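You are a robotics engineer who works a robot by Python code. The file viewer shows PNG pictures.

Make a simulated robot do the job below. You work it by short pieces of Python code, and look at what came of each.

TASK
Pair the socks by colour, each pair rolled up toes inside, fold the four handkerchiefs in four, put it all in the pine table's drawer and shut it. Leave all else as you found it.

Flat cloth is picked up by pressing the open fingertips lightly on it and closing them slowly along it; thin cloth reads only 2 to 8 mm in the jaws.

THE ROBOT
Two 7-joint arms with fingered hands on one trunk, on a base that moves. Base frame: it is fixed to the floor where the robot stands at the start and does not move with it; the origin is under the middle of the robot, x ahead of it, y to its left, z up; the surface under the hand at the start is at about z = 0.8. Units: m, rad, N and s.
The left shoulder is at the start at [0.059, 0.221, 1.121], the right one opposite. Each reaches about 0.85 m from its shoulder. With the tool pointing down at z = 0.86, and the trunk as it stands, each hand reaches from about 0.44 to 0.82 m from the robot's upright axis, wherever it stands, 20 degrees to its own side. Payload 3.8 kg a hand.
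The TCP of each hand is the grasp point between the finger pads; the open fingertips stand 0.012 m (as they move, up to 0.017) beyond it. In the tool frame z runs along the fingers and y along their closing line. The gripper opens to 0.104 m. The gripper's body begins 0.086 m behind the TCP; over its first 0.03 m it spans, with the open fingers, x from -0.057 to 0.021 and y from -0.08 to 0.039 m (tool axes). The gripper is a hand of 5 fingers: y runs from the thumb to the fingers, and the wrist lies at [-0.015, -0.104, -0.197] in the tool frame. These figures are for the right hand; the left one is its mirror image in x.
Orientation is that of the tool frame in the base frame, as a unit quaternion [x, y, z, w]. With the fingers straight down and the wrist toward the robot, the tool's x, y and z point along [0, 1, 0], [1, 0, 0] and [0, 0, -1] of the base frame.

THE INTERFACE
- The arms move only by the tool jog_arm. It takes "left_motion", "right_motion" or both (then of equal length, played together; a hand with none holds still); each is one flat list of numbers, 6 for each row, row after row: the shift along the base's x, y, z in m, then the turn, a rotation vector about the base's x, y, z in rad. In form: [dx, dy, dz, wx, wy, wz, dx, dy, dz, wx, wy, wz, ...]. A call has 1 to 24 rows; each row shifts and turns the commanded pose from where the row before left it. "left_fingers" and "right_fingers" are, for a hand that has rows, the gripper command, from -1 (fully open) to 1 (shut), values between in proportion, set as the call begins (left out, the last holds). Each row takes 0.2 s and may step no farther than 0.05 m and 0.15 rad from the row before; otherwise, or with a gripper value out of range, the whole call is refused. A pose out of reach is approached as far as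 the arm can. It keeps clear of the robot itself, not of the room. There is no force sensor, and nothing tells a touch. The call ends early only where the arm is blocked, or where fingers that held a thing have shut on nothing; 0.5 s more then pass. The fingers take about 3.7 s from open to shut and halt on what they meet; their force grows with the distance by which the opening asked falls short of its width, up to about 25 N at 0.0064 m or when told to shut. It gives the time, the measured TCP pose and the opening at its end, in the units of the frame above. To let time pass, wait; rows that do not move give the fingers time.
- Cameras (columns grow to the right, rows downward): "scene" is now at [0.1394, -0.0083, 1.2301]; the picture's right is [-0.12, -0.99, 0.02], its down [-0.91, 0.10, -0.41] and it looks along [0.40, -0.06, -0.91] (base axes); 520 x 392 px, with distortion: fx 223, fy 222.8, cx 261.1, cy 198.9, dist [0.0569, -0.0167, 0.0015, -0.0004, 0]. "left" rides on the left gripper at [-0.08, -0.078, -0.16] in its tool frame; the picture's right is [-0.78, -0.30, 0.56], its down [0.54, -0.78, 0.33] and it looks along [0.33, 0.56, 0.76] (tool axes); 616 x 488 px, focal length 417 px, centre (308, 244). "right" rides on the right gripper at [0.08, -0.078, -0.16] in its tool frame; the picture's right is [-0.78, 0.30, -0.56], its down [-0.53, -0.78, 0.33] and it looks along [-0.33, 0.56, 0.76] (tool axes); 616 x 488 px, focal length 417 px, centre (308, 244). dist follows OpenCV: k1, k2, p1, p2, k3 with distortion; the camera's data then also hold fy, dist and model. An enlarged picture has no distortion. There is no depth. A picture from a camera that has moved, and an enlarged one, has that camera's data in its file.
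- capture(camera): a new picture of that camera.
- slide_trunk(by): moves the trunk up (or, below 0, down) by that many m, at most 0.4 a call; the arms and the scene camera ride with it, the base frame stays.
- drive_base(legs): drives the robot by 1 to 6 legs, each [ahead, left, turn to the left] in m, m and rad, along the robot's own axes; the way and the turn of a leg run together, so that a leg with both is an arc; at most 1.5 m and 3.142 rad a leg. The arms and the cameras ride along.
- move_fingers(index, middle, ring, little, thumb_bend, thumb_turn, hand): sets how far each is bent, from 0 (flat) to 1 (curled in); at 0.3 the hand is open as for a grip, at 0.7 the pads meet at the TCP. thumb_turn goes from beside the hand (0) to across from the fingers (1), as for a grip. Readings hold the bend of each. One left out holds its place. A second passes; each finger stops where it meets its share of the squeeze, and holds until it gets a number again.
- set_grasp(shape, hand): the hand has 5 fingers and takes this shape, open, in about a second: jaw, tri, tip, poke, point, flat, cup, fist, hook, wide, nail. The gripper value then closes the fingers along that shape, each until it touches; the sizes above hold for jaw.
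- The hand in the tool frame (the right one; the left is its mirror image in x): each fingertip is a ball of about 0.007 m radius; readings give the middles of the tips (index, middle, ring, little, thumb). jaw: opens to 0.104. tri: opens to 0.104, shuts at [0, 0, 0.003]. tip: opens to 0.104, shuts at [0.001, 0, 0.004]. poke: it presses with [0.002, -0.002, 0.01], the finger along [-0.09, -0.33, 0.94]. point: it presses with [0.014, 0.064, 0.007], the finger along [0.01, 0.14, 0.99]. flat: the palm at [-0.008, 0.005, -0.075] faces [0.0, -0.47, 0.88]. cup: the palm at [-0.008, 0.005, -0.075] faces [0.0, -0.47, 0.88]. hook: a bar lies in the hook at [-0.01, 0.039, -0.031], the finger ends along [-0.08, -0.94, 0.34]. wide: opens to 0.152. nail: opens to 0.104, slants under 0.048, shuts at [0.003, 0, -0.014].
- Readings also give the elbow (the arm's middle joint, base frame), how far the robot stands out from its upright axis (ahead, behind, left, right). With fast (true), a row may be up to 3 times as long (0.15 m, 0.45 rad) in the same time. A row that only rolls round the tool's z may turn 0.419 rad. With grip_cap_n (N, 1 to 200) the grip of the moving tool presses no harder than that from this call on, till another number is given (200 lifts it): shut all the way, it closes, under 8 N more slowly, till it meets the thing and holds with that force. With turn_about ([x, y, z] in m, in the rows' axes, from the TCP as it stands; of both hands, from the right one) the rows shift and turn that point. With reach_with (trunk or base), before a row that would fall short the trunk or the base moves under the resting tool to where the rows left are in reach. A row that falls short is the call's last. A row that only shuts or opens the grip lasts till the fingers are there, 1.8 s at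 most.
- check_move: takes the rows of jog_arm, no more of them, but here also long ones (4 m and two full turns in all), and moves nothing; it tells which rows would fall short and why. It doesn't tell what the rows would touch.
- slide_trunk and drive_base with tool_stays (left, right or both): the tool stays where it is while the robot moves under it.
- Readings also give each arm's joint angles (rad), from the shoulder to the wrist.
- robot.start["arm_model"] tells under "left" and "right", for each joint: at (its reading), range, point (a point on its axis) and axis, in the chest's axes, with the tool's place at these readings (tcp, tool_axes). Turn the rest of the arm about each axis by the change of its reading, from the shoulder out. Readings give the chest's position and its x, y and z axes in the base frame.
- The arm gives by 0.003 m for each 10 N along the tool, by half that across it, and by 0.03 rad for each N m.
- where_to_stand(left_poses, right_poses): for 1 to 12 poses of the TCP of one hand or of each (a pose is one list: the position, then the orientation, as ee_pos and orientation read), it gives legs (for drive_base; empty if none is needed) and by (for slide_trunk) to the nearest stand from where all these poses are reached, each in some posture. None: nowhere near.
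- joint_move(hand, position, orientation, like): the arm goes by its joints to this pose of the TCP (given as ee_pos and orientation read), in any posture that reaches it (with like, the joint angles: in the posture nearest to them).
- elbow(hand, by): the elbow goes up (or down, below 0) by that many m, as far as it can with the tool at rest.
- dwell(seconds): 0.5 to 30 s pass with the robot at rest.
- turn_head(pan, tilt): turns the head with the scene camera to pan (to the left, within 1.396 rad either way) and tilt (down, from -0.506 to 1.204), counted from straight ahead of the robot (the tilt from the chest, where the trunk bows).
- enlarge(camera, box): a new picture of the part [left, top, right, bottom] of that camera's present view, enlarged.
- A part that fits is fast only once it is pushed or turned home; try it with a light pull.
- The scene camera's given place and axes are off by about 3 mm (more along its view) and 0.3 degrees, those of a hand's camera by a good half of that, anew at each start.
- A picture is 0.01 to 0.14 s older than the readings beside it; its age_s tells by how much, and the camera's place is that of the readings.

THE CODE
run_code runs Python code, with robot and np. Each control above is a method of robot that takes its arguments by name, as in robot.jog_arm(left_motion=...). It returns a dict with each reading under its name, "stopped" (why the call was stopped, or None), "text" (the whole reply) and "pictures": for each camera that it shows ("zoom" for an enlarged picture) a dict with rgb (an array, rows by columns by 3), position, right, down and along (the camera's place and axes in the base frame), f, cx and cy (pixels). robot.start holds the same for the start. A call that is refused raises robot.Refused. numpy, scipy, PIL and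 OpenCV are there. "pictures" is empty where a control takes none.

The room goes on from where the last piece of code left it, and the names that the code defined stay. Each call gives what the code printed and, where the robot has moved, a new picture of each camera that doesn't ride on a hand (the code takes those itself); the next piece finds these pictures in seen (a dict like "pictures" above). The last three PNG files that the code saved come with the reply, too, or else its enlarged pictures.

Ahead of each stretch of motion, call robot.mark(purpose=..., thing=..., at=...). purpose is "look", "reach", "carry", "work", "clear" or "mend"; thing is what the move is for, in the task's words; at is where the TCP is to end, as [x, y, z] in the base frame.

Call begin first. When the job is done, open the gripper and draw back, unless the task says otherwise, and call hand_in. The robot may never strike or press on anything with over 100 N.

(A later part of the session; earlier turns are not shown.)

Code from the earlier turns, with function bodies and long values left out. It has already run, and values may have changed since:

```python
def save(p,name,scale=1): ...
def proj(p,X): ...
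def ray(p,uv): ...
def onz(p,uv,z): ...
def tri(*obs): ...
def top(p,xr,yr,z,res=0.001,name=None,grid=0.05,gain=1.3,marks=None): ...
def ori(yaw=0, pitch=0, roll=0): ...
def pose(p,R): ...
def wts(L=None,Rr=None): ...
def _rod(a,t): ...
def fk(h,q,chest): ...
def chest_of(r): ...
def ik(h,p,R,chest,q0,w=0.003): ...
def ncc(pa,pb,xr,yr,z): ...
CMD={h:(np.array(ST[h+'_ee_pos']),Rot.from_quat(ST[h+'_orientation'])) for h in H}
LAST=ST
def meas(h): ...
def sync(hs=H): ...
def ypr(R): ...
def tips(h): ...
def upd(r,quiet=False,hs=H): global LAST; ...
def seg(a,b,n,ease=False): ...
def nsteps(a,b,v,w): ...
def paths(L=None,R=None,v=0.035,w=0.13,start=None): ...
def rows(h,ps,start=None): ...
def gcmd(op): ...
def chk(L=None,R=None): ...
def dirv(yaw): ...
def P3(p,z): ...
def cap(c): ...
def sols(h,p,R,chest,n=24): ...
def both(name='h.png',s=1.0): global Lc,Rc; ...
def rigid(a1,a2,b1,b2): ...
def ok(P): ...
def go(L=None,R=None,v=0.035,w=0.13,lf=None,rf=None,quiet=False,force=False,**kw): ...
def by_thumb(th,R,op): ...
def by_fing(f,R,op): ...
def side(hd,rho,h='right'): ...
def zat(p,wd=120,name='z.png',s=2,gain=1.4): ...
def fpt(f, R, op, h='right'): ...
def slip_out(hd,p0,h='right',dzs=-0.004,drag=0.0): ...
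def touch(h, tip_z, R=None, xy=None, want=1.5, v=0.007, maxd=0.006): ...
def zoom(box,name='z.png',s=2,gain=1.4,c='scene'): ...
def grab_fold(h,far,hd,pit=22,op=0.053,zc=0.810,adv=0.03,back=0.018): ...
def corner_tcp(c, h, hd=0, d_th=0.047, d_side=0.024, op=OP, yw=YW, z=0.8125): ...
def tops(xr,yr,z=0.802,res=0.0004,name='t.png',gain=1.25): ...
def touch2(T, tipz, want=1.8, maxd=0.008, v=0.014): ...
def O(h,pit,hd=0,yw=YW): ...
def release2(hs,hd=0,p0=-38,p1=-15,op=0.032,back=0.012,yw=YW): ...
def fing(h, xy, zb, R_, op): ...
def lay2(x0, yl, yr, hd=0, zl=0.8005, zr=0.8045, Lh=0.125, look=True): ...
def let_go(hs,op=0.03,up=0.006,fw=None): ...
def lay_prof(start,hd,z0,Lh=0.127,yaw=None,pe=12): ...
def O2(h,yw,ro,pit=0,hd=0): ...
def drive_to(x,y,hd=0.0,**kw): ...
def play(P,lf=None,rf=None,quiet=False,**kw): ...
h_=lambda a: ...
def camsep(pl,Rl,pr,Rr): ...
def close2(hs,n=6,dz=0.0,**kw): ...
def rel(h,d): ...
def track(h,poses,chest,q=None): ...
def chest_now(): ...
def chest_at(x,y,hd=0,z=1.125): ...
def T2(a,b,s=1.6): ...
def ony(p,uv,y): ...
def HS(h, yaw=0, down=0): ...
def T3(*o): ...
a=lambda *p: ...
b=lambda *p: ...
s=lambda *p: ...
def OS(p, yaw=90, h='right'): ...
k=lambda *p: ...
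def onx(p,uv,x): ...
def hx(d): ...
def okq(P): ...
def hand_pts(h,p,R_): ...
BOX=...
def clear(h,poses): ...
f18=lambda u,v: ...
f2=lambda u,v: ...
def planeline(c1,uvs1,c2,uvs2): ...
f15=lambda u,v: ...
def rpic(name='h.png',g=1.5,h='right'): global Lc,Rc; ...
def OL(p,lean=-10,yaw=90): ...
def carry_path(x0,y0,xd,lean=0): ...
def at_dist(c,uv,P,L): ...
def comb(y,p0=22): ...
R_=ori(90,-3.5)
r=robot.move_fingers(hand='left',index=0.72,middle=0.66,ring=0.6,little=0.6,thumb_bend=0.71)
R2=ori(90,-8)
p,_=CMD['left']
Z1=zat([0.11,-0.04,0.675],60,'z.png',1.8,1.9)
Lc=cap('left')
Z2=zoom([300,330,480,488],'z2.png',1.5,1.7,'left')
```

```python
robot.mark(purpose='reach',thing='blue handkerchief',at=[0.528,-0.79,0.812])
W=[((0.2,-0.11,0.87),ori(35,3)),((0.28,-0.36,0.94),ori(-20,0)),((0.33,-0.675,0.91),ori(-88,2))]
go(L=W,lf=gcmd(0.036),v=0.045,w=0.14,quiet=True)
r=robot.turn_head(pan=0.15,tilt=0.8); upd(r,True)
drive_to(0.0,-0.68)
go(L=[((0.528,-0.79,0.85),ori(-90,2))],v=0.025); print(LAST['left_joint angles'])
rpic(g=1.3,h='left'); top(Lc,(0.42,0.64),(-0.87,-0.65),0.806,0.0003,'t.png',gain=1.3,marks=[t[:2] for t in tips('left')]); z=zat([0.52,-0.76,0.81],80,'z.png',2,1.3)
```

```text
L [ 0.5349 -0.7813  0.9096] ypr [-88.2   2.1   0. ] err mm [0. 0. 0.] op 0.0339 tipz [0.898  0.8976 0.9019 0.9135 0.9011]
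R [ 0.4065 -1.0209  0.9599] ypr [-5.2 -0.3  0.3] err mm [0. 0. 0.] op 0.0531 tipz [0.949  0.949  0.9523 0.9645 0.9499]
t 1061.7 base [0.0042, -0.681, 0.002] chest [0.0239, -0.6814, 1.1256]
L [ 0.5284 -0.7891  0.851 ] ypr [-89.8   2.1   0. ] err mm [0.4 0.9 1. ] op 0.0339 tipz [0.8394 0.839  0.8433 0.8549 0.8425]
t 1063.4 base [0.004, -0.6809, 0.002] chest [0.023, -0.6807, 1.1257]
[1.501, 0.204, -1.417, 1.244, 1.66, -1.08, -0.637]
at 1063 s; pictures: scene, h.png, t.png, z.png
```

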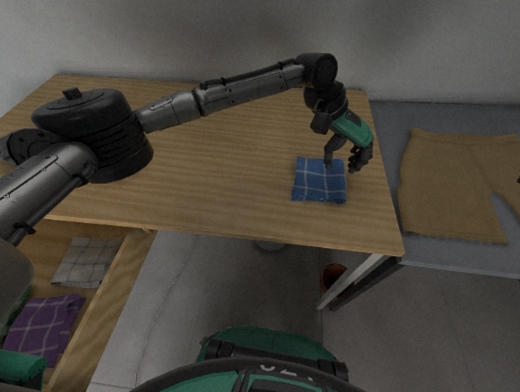

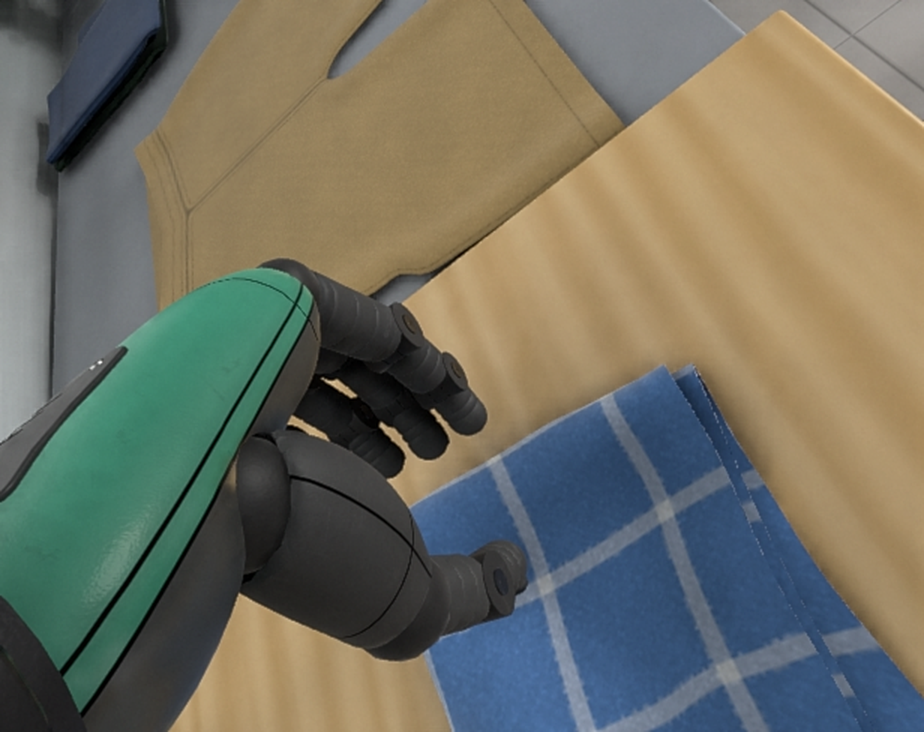

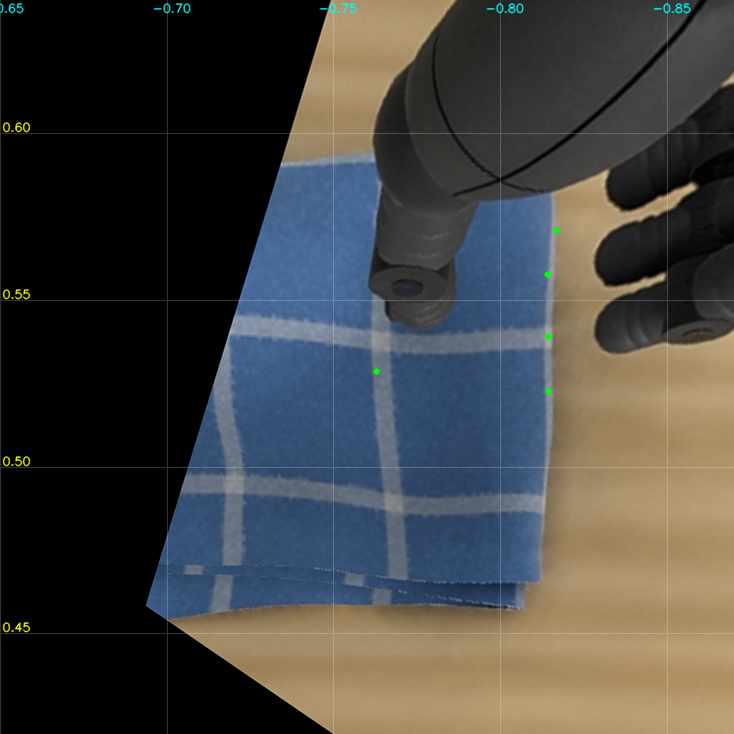

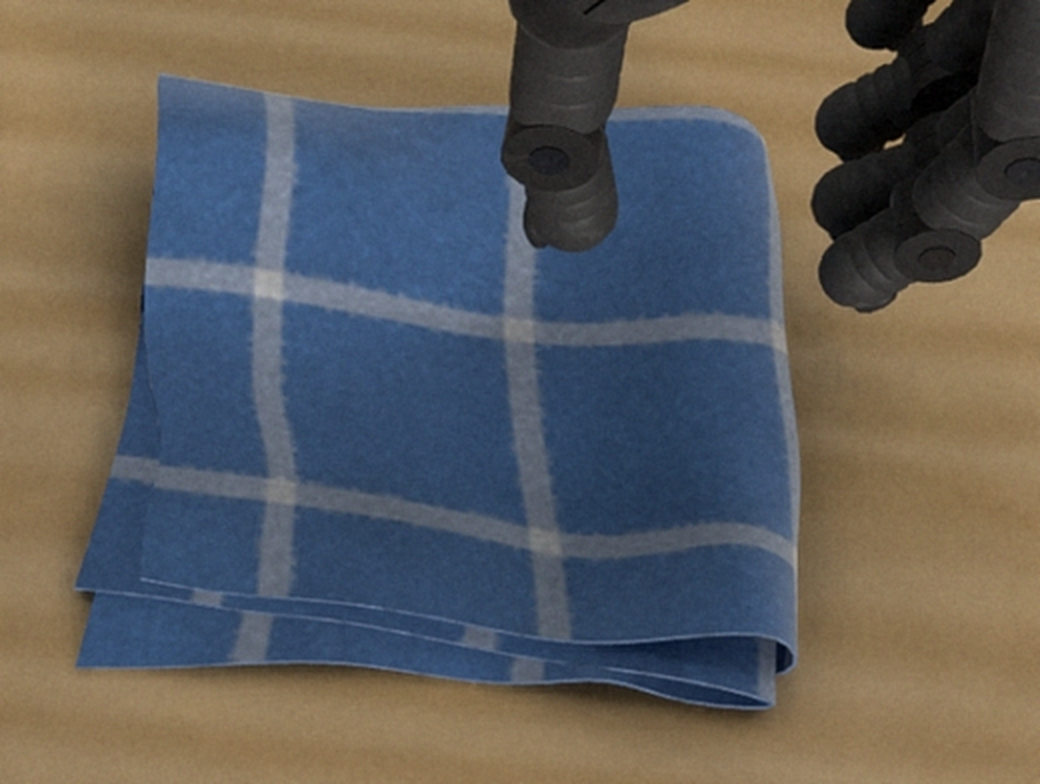

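```python
R_=ori(-90,2)
touch2({'left':([0.527,-0.7975],R_)},{'left':0.7998},want=1.6)
p,_=CMD['left']
play({'left':[(p,R_)]*4},lf=gcmd(0.013),quiet=True); print(LAST['left_opening'],LAST['left_bend'])
r=robot.move_fingers(hand='left',index=0.72,middle=0.69,ring=0.66,little=0.63,thumb_bend=0.71); upd(r,True); print(LAST['left_opening'],LAST['left_bend'],LAST['left_fingertips'])
robot.mark(purpose='carry',thing='blue handkerchief',at=[0.27,0.035,0.683])
go(L=[(p+[0,0.002,0.028],ori(-90,10))],v=0.01); print(LAST['left_opening'],LAST['left_bend'],LAST['left_fingertips'])
rpic(g=1.3,h='left'); z=zat([0.52,-0.76,0.82],80,'z.png',2,1.3)
```

```text
left give 1.4 cmd z 0.8118 tipz [0.8016 0.8012 0.8055 0.8171 0.8047]
0.0104 [0.67, 0.67, 0.68, 0.69, 0.67, 1.0]
0.002 [0.7, 0.67, 0.66, 0.63, 0.68, 1.0] [[-0.0065, 0.0082, 0.0027], [0.0109, 0.0097, 0.005], [0.0271, 0.0135, 0.0], [0.043, 0.0194, -0.0119], [-0.0003, -0.0083, 0.0031]]
L [ 0.5266 -0.7948  0.8403] ypr [-89.8  10.    0. ] err mm [-0.4  0.7  0.5] op 0.0014 tipz [0.8291 0.8267 0.831  0.8417 0.832 ]
t 1068.3 base [0.004, -0.6809, 0.002] chest [0.0231, -0.6809, 1.1251]
0.0014 [0.71, 0.67, 0.66, 0.63, 0.69, 1.0] [[-0.0056, 0.0056, 0.0033], [0.0109, 0.0097, 0.005], [0.0271, 0.0135, 0.0], [0.043, 0.0194, -0.0119], [0.0004, -0.0092, 0.0029]]
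at 1068 s; pictures: scene, h.png, z.png
```

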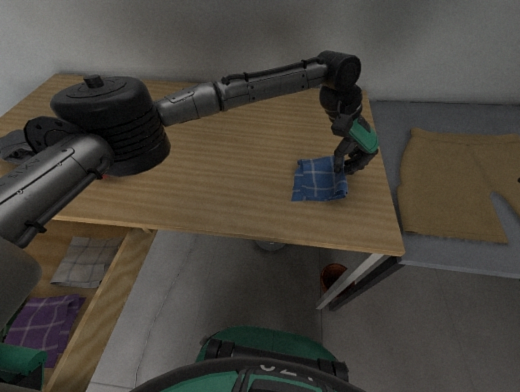

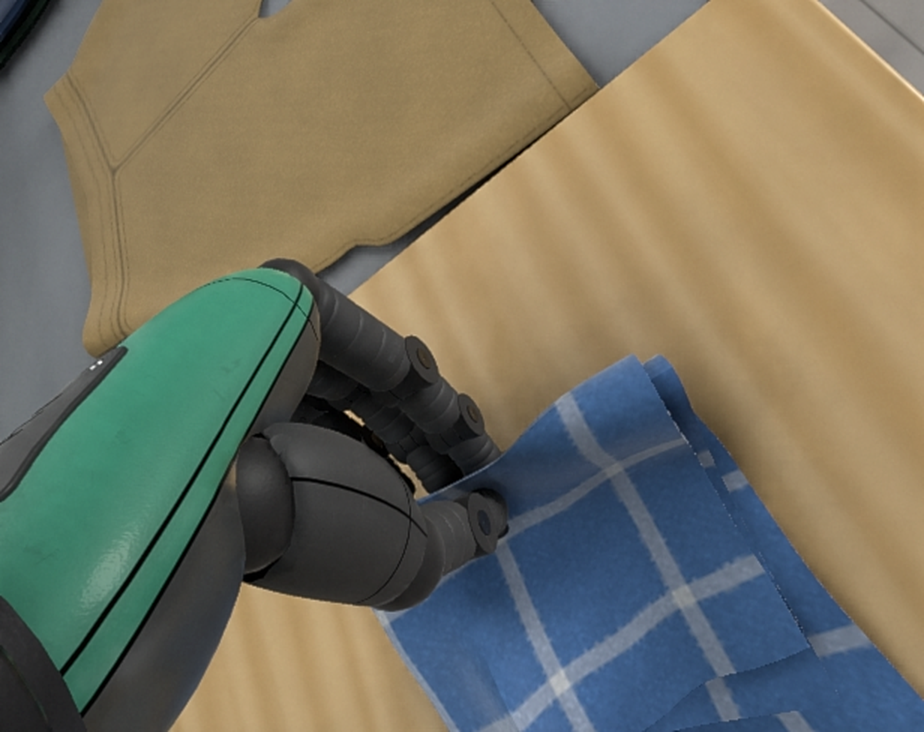

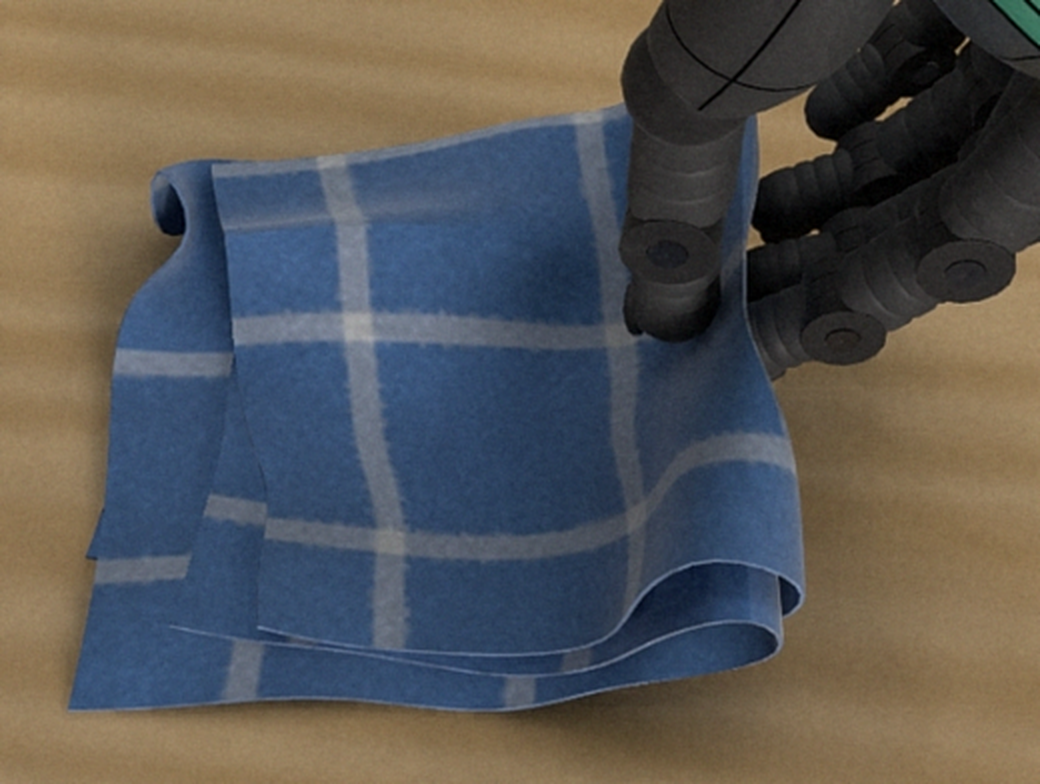

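```python
W=[((0.527,-0.77,0.88),OL(22,-4,-90)),((0.52,-0.72,0.935),OL(33,-4,-90)),((0.50,-0.63,0.985),OL(36,-3,-90))]
go(L=W,v=0.02,w=0.1); print(LAST['left_opening'],LAST['left_bend'])
rpic(g=1.3,h='left'); z=zat([0.50,-0.63,0.91],120,'z.png',2,1.4)
```

```text
L [ 0.5004 -0.6292  0.9856] ypr [-87.8  35.9   3.8] err mm [0.4 0.8 0.6] op 0.0012 tipz [0.9723 0.9695 0.9721 0.9792 0.9817]
t 1071.5 base [0.004, -0.6809, 0.002] chest [0.0231, -0.6809, 1.126]
0.0012 [0.71, 0.67, 0.66, 0.63, 0.69, 1.0]
at 1072 s; pictures: scene, h.png, z.png
```

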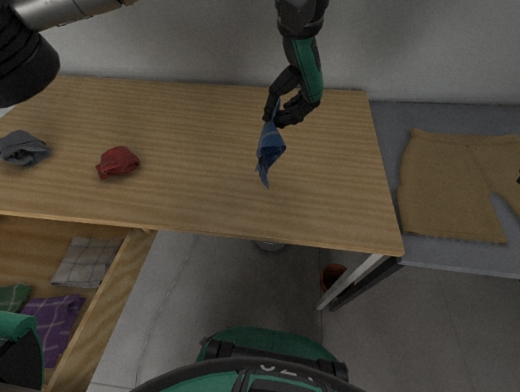

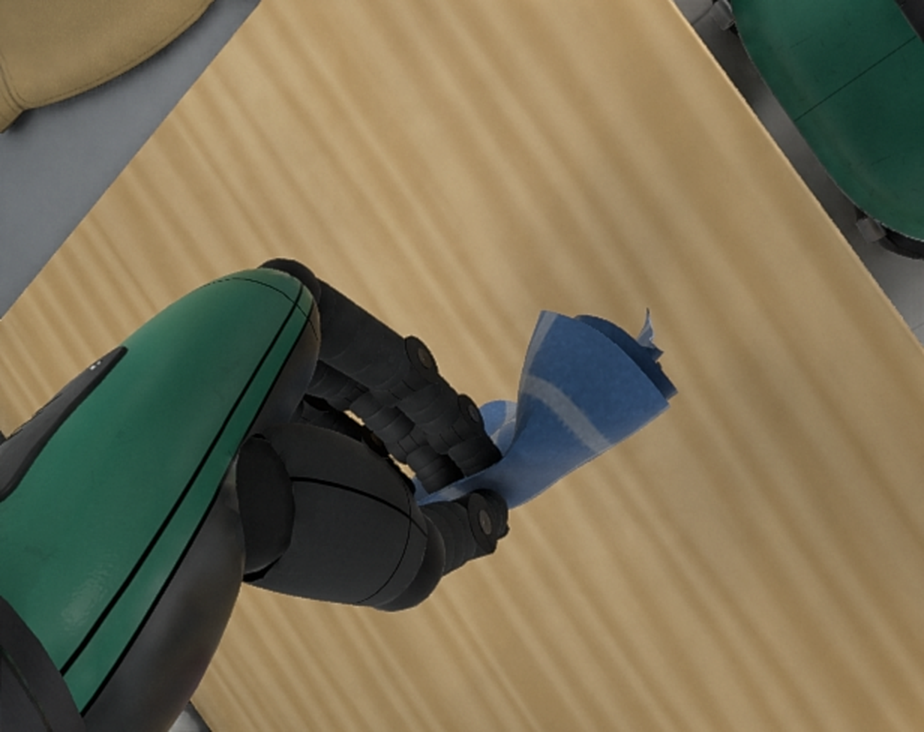

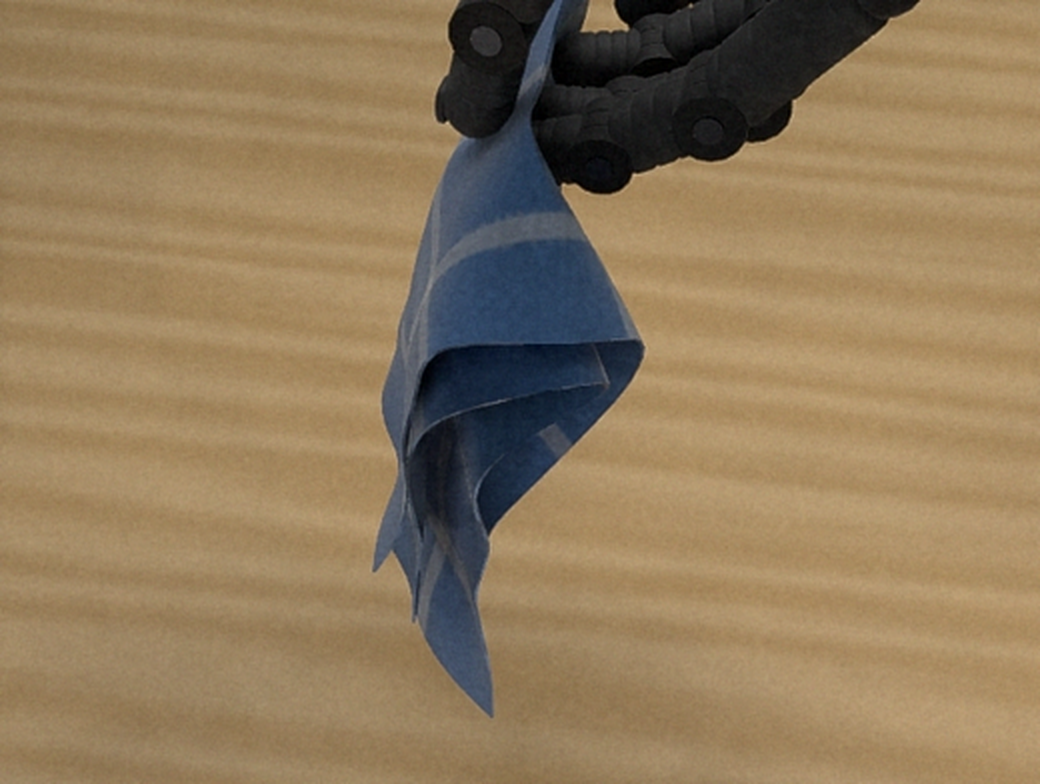

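```python
r=robot.drive_base(legs=[[-0.228,0.08,0.0],[0.0,0.27,0.0]]); upd(r,True); sync(); upd(r)
r=robot.turn_head(pan=0.45,tilt=0.8); upd(r,True)
def OB(p,lean=-8): return OL(p,lean,-90)
W=[((0.26,0.0,0.985),OB(34,-5)),((0.252,0.225,0.955),OB(32))]
WW=[((0.252,0.225,0.865),OB(32)),((0.252,0.18,0.812),OB(33)),((0.254,0.135,0.775),OB(34)),((0.258,0.10,0.725),OB(35)),((0.263,0.07,0.692),OB(35)),((0.268,0.035,0.683),OB(35)),((0.268,0.01,0.70),OB(30))]
o,t=okq({'left':W+WW}); print(o,'' if o else t[:250],clear('left',W+WW))
go(L=W,v=0.035); print(LAST['left_joint angles'])
rpic(g=1.3,h='left')
```

```text
L [ 0.2744 -0.2815  0.9853] ypr [-88.   35.9   3.9] err mm [0. 0. 0.] op 0.0012 tipz [0.972  0.9692 0.9719 0.9789 0.9814]
R [ 0.1787 -0.6724  0.9609] ypr [-5.3 -0.3  0.2] err mm [0. 0. 0.] op 0.0531 tipz [0.95   0.95   0.9534 0.9656 0.9509]
t 1076.9 base [-0.2263, -0.3317, 0.001] chest [-0.2031, -0.3314, 1.126]
True  [('top', 0.165), ('top', 0.139), ('top', 0.052), ('lwall', 0.017), ('lwall', 0.012), ('top', 0.029), ('top', 0.024), ('top', 0.023), ('top', 0.02)]
L [0.2524 0.2244 0.9554] ypr [-84.9  31.6   9.4] err mm [ 0.4 -0.6  0.4] op 0.0012 tipz [0.9419 0.9406 0.9451 0.9542 0.9508]
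t 1082.0 base [-0.2263, -0.332, 0.001] chest [-0.2032, -0.3322, 1.1256]
[1.765, 1.405, -1.422, 1.386, 1.632, -1.599, -1.587]
at 1082 s; pictures: scene, h.png
```

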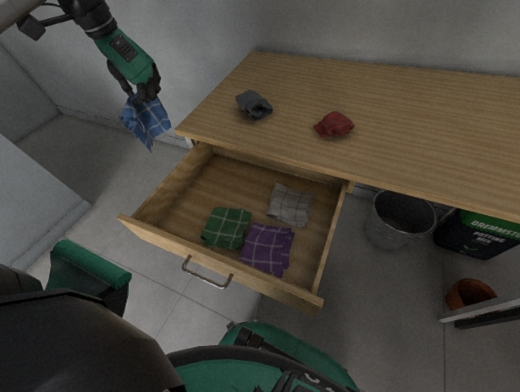

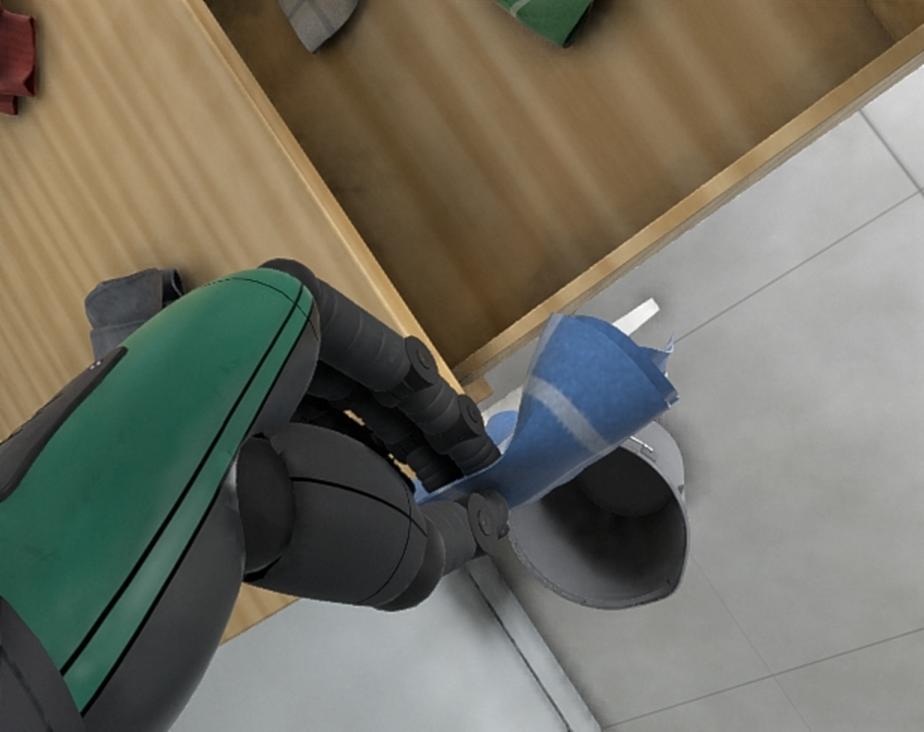

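```python
for nm,uv,z_ in [('wall inner top',(455,367),0.765),('wall inner top',(920,22),0.765),('wall outer top',(462,378),0.765),('edge',(205,5),0.785),('edge',(440,350),0.785),('green corner',(565,47),0.675),('white corner',(312,53),0.675)]:
    print(nm,onz(Lc,f15(*uv),z_).round(3))
WW=[((0.252,0.225,0.865),OB(32)),((0.252,0.18,0.815),OB(33)),((0.254,0.135,0.782),OB(34)),((0.258,0.105,0.732),OB(35)),((0.263,0.08,0.70),OB(35))]
go(L=WW,v=[0.025,0.02,0.018,0.018,0.016])
rpic(g=1.4,h='left'); z=zat([0.26,0.11,0.72],80,'z.png',2,1.6)
```

```text
wall inner top [0.337 0.175 0.765]
wall inner top [0.052 0.169 0.765]
wall outer top [0.337 0.184 0.765]
edge [ 0.335 -0.108  0.785]
edge [0.328 0.163 0.785]
green corner [0.182 0.034 0.675]
white corner [ 0.339 -0.105  0.675]
L [0.2634 0.079  0.7001] ypr [-84.2  34.3   9.9] err mm [ 0.4 -1.   0.1] op 0.0012 tipz [0.6865 0.6851 0.6893 0.6979 0.696 ]
t 1089.5 base [-0.2263, -0.3321, 0.001] chest [-0.2031, -0.3325, 1.1257]
at 1089 s; pictures: scene, h.png, z.png
```

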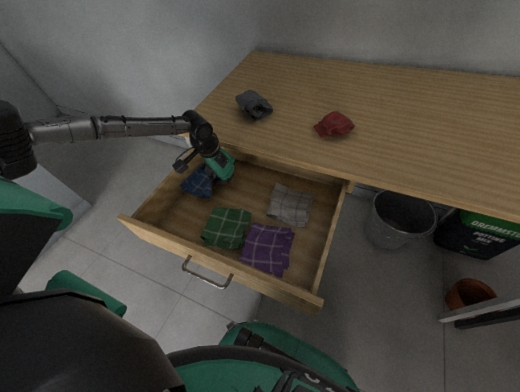

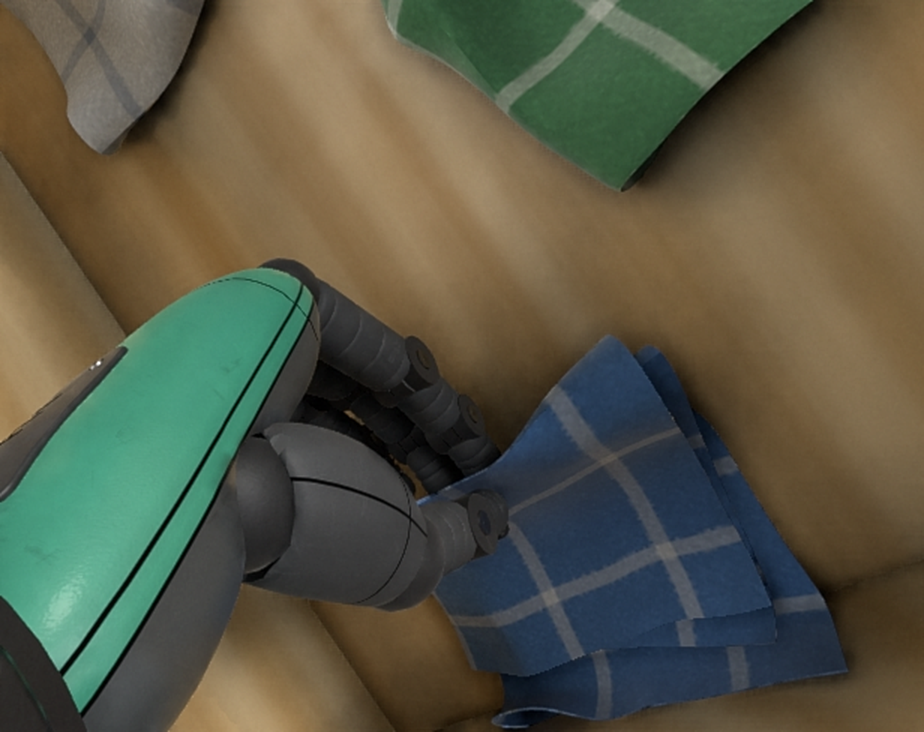

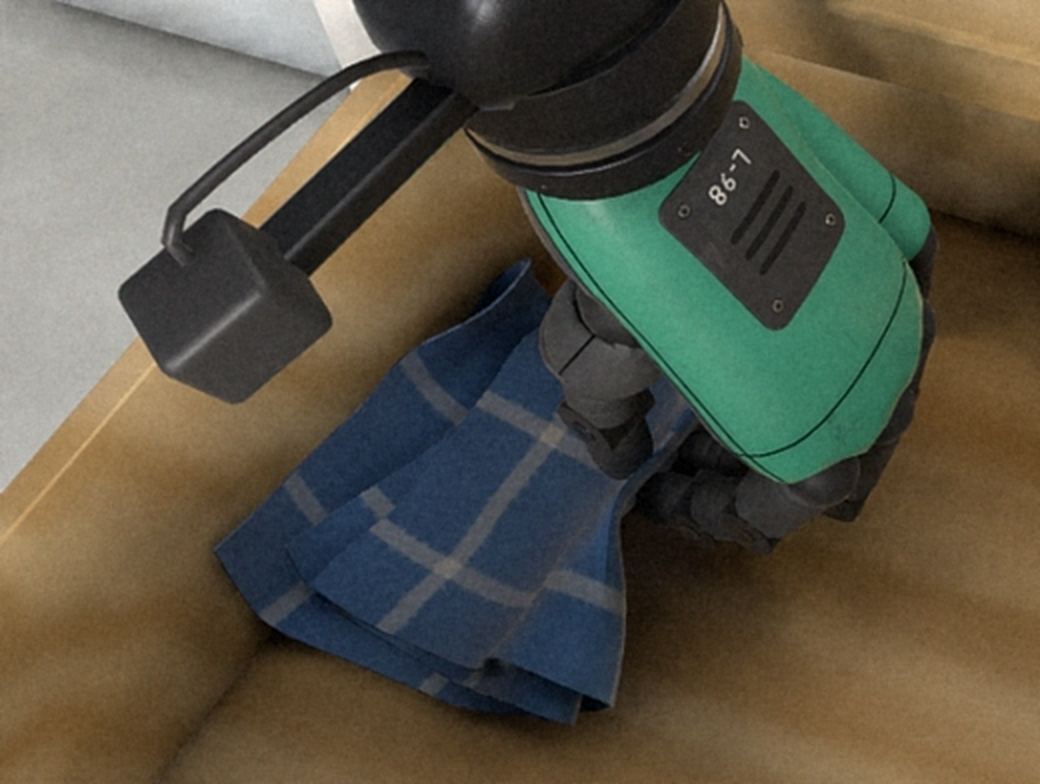

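```python
go(L=[((0.267,0.06,0.687),OB(35,-6)),((0.27,0.047,0.683),OB(35,-5))],v=0.011)
robot.mark(purpose='clear',thing='blue handkerchief',at=[0.255,0.07,0.77])
p,R_=CMD['left']
play({'left':[(p+[0,0,z_],R_) for z_ in (0.003,0.007,0.010,0.011,0.011)]},lf=gcmd(0.028),quiet=True)
print(LAST['left_opening'],tips('left')[:,2]-0.007)
W=[((0.268,0.018,0.697),OB(31,-5)),((0.262,0.01,0.73),OB(22,-5)),((0.25,0.075,0.765),OB(8,-3))]
print(clear('left',W))
go(L=W,v=[0.012,0.02,0.025])
rpic(g=1.4,h='left'); top(Lc,(0.16,0.38),(-0.03,0.2),0.669,0.0003,'t.png',gain=1.7); z=zat([0.26,0.09,0.68],70,'z.png',2,1.7)
```

```text
L [0.2703 0.0461 0.6834] ypr [-86.2  35.3   6.3] err mm [ 0.3 -0.9  0.4] op 0.0012 tipz [0.67   0.6677 0.671  0.6787 0.6794]
t 1090.9 base [-0.2263, -0.3321, 0.001] chest [-0.2029, -0.3324, 1.1256]
0.0293 [0.6723 0.672  0.6771 0.6874 0.6981]
[('top', 0.015), ('top', 0.018), ('top', 0.029)]
L [0.2499 0.0738 0.7653] ypr [-89.8   8.    2.9] err mm [-0.1 -1.2  0.3] op 0.0293 tipz [0.7521 0.7515 0.7569 0.7689 0.7589]
t 1094.1 base [-0.2263, -0.3321, 0.001] chest [-0.203, -0.3322, 1.1256]
at 1094 s; pictures: scene, h.png, t.png, z.png
```

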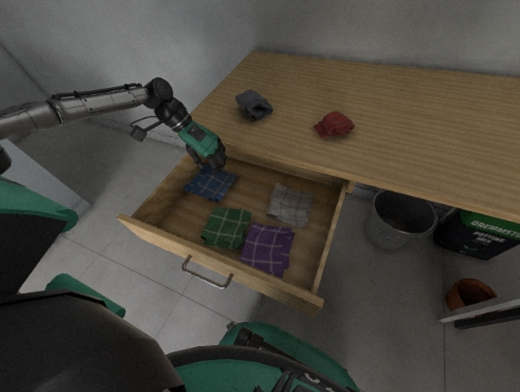

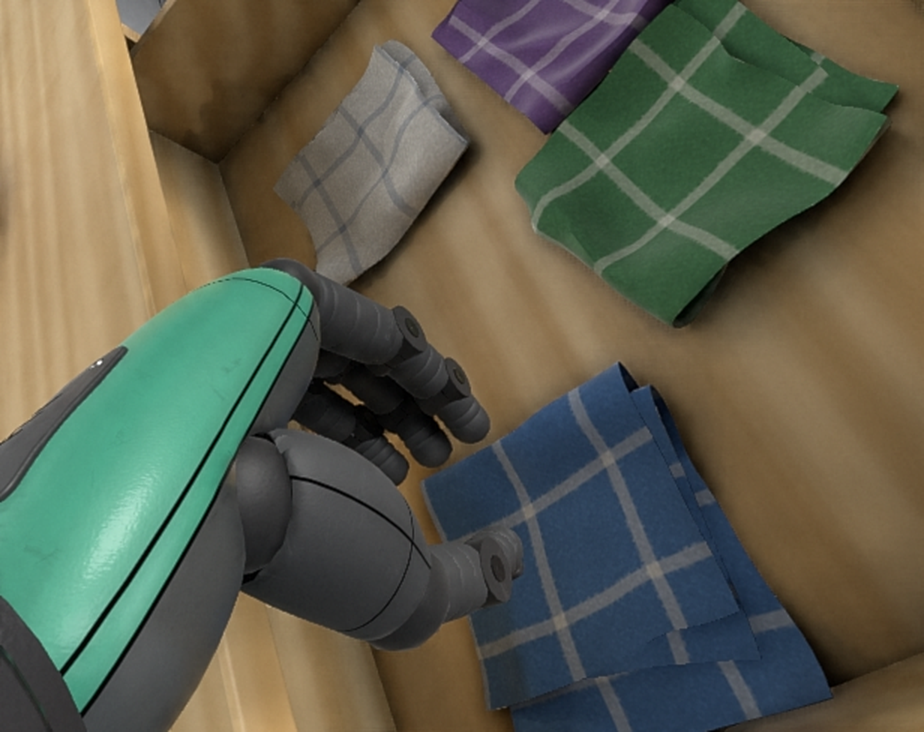

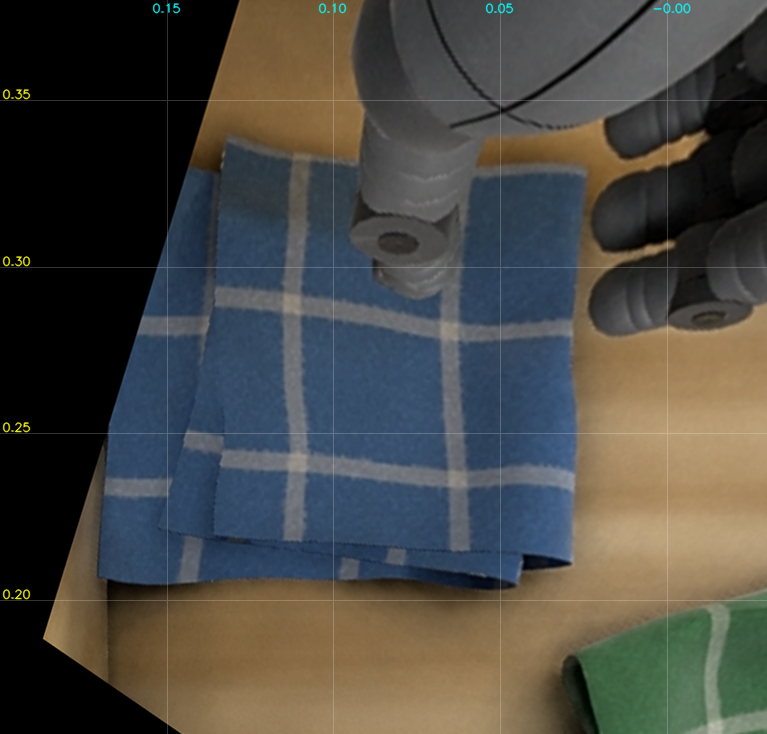

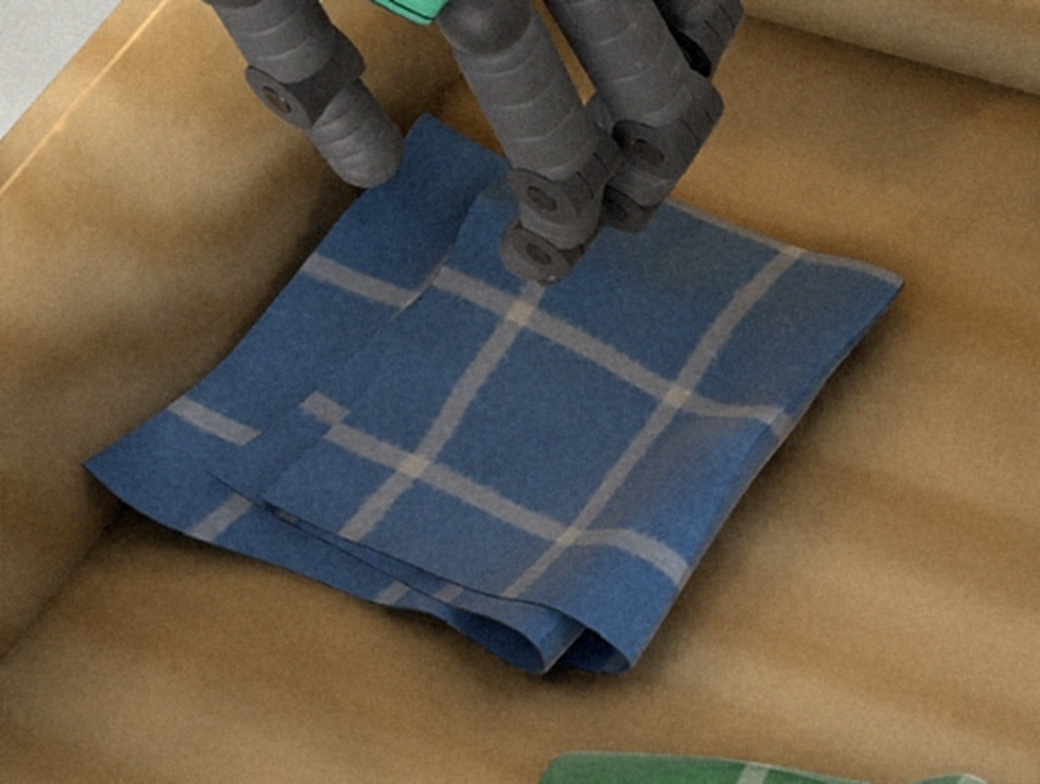

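```python
robot.mark(purpose='work',thing='blue handkerchief',at=[0.25,0.11,0.684])
BOX['lwall']=((0.04,0.168,0.655),(0.4,0.184,0.768)); BOX['top']=((0.329,-0.91,0.775),(0.9,0.26,0.801))
R_=OB(16,-1); ft=np.array(LAST['left_fingertips']); F=R_.apply(ft); low=F[:,2].min()-0.007; mid=(F[0]+F[1])/2
q=np.array([0.252-mid[0],0.068-mid[1],0.6662-low]); print(q,F[:,2]-0.007+q[2])
W=[(q+[0,0,0.015],R_),(q,R_),(q+[0,0.012,0],R_),(q+[0,0.023,0],R_)]
print(clear('left',W))
go(L=W,v=[0.025,0.008,0.008,0.008])
rpic(g=1.4,h='left'); top(Lc,(0.16,0.38),(-0.03,0.2),0.669,0.0003,'t.png',gain=1.7); z=zat([0.26,0.09,0.68],70,'z.png',2,1.7)
```

```text
[0.2488 0.0876 0.6833] [0.6676 0.6662 0.671  0.6821 0.68  ]
[('top', 0.025), ('top', 0.025), ('lwall', 0.025), ('lwall', 0.02)]
L [0.2488 0.1092 0.6835] ypr [-89.8  16.3   0.8] err mm [-0.  -1.4  0.2] op 0.0293 tipz [0.6677 0.6662 0.6709 0.682  0.6804]
t 1096.4 base [-0.2263, -0.3321, 0.001] chest [-0.2028, -0.3323, 1.1252]
at 1096 s; pictures: scene, h.png, t.png, z.png
```

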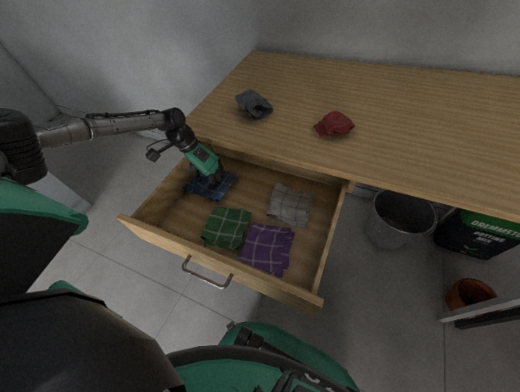

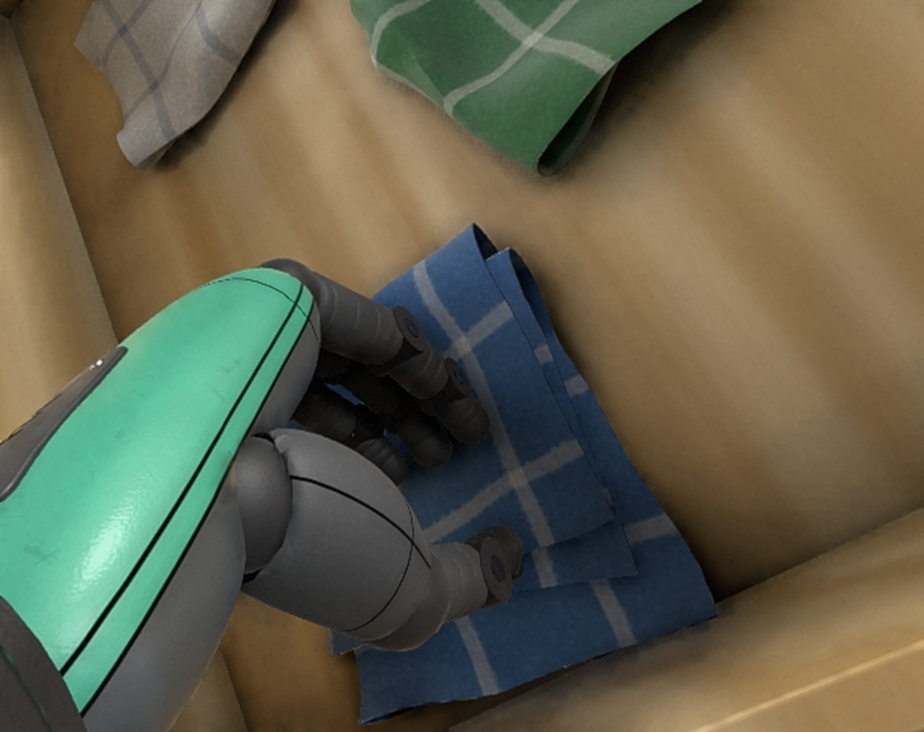

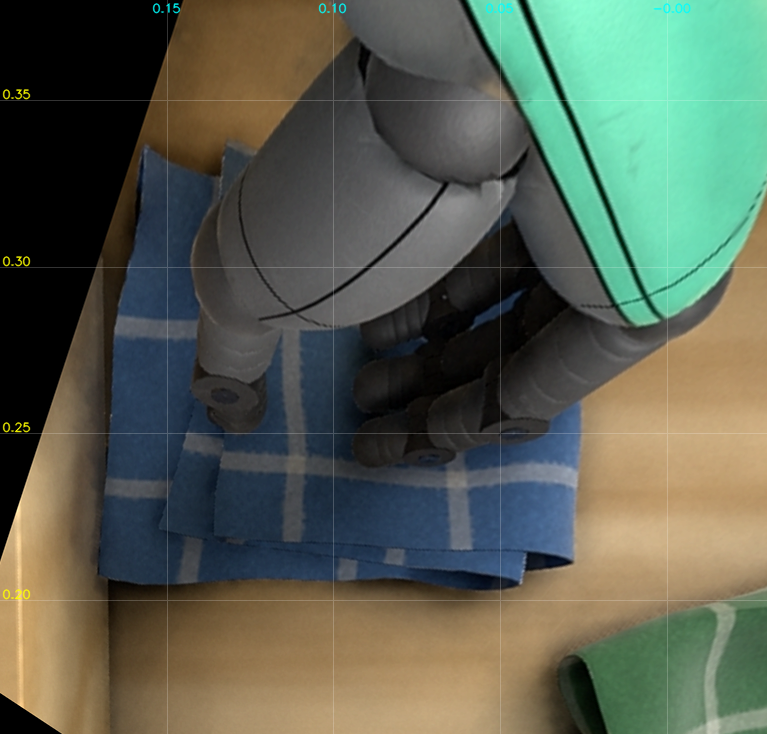

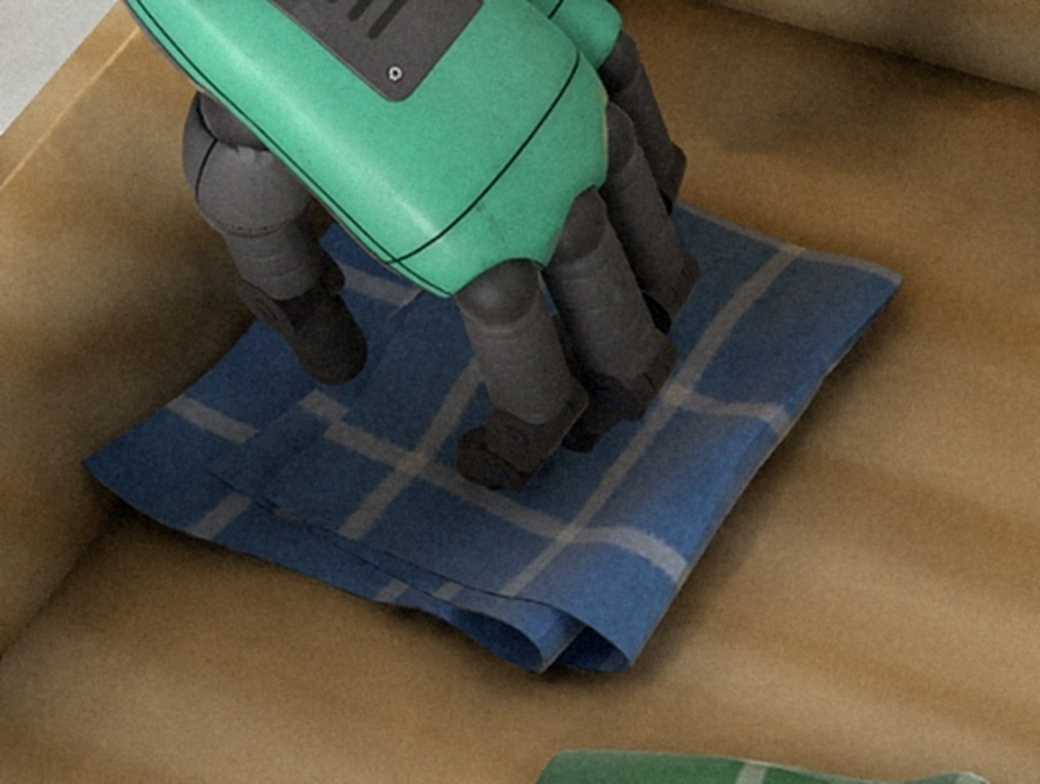

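```python
q=np.array([0.235-mid[0],0.037-mid[1],0.6662-low]); p,_=CMD['left']
W=[(p+[-0.003,-0.012,0.018],R_),(q+[0,0,0.02],R_),(q,R_),(q+[0,0.012,-0.0005],R_),(q+[0,0.024,-0.001],R_)]
go(L=W,v=[0.018,0.022,0.01,0.008,0.008])
rpic(g=1.4,h='left'); top(Lc,(0.16,0.38),(-0.03,0.2),0.669,0.0003,'t.png',gain=1.7); z=zat([0.26,0.09,0.68],70,'z.png',2,1.7)
```

```text
L [0.2315 0.0797 0.683 ] ypr [-89.8  16.2   0.8] err mm [-0.3 -0.9  0.7] op 0.0293 tipz [0.6673 0.6658 0.6705 0.6816 0.6798]
t 1099.0 base [-0.2263, -0.3321, 0.001] chest [-0.2034, -0.3325, 1.1266]
at 1099 s; pictures: scene, h.png, t.png, z.png
```

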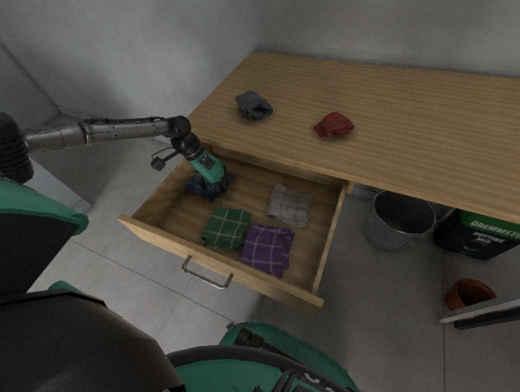

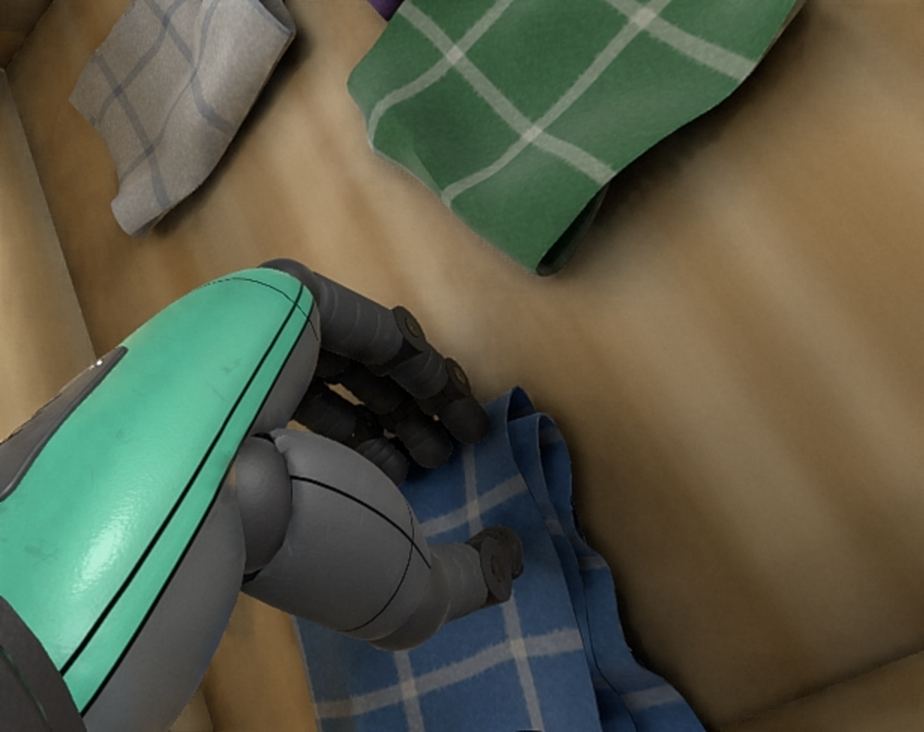

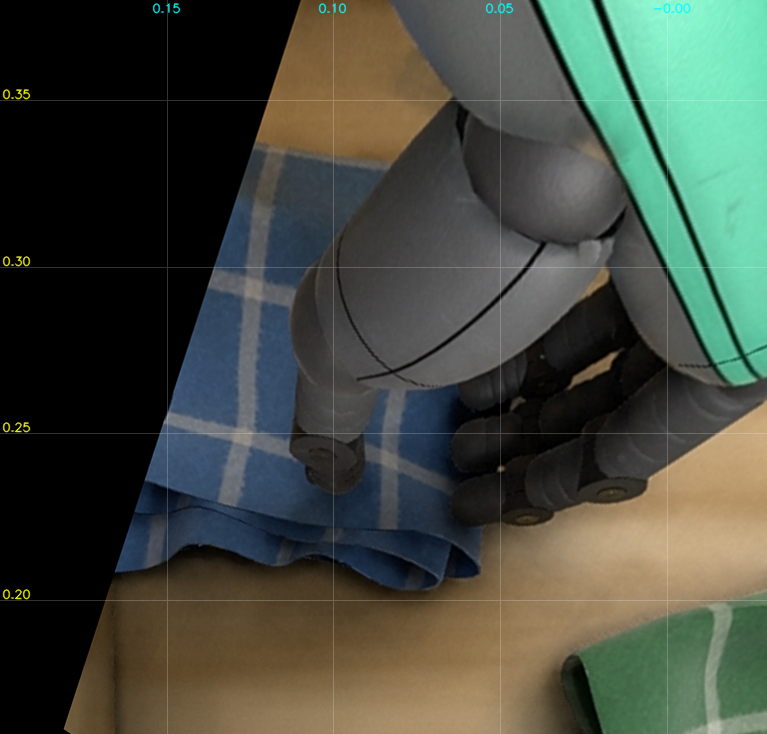

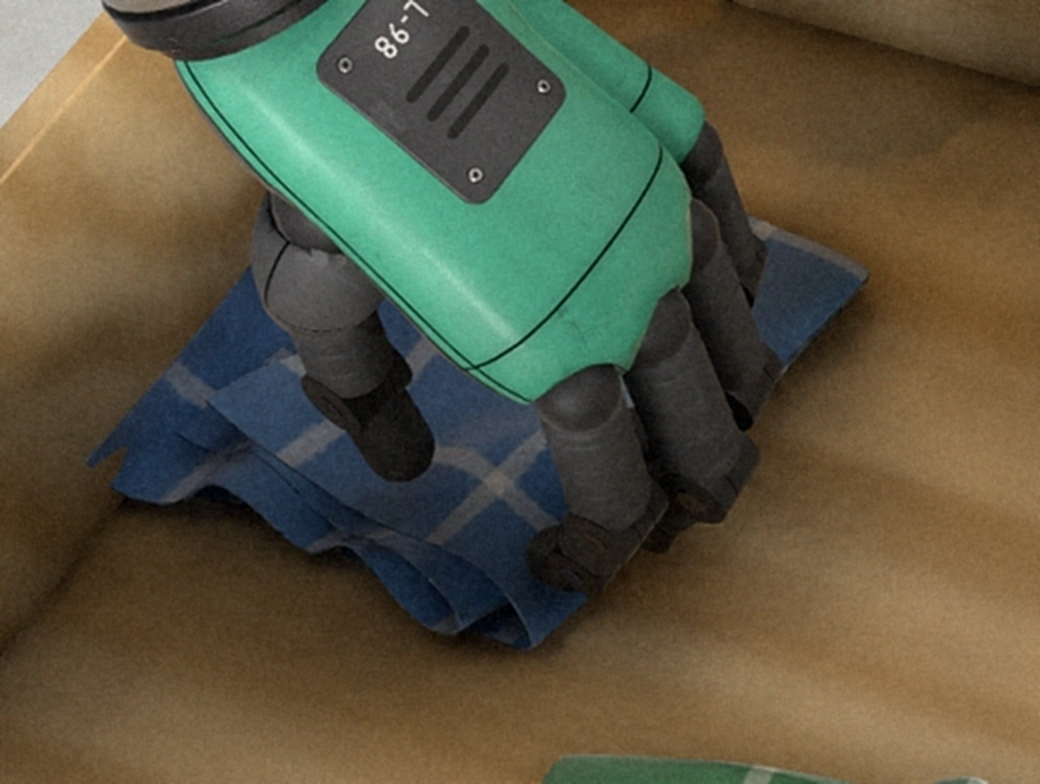

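```python
p,_=CMD['left']
go(L=[(p+[0,0,0.012],R_),(p+[0.005,0.005,0.055],OB(12,-2))],v=[0.008,0.022])
rpic(g=1.4,h='left'); top(Lc,(0.16,0.38),(-0.03,0.2),0.669,0.0003,'t.png',gain=1.7); z=zat([0.26,0.09,0.68],70,'z.png',2,1.7)
```

```text
L [0.2365 0.084  0.7387] ypr [-89.6  12.1   1.8] err mm [-0.3 -1.6  1.4] op 0.0293 tipz [0.7243 0.7232 0.7282 0.7398 0.7339]
t 1100.3 base [-0.2263, -0.3321, 0.001] chest [-0.2034, -0.3326, 1.1266]
at 1100 s; pictures: scene, h.png, t.png, z.png
```

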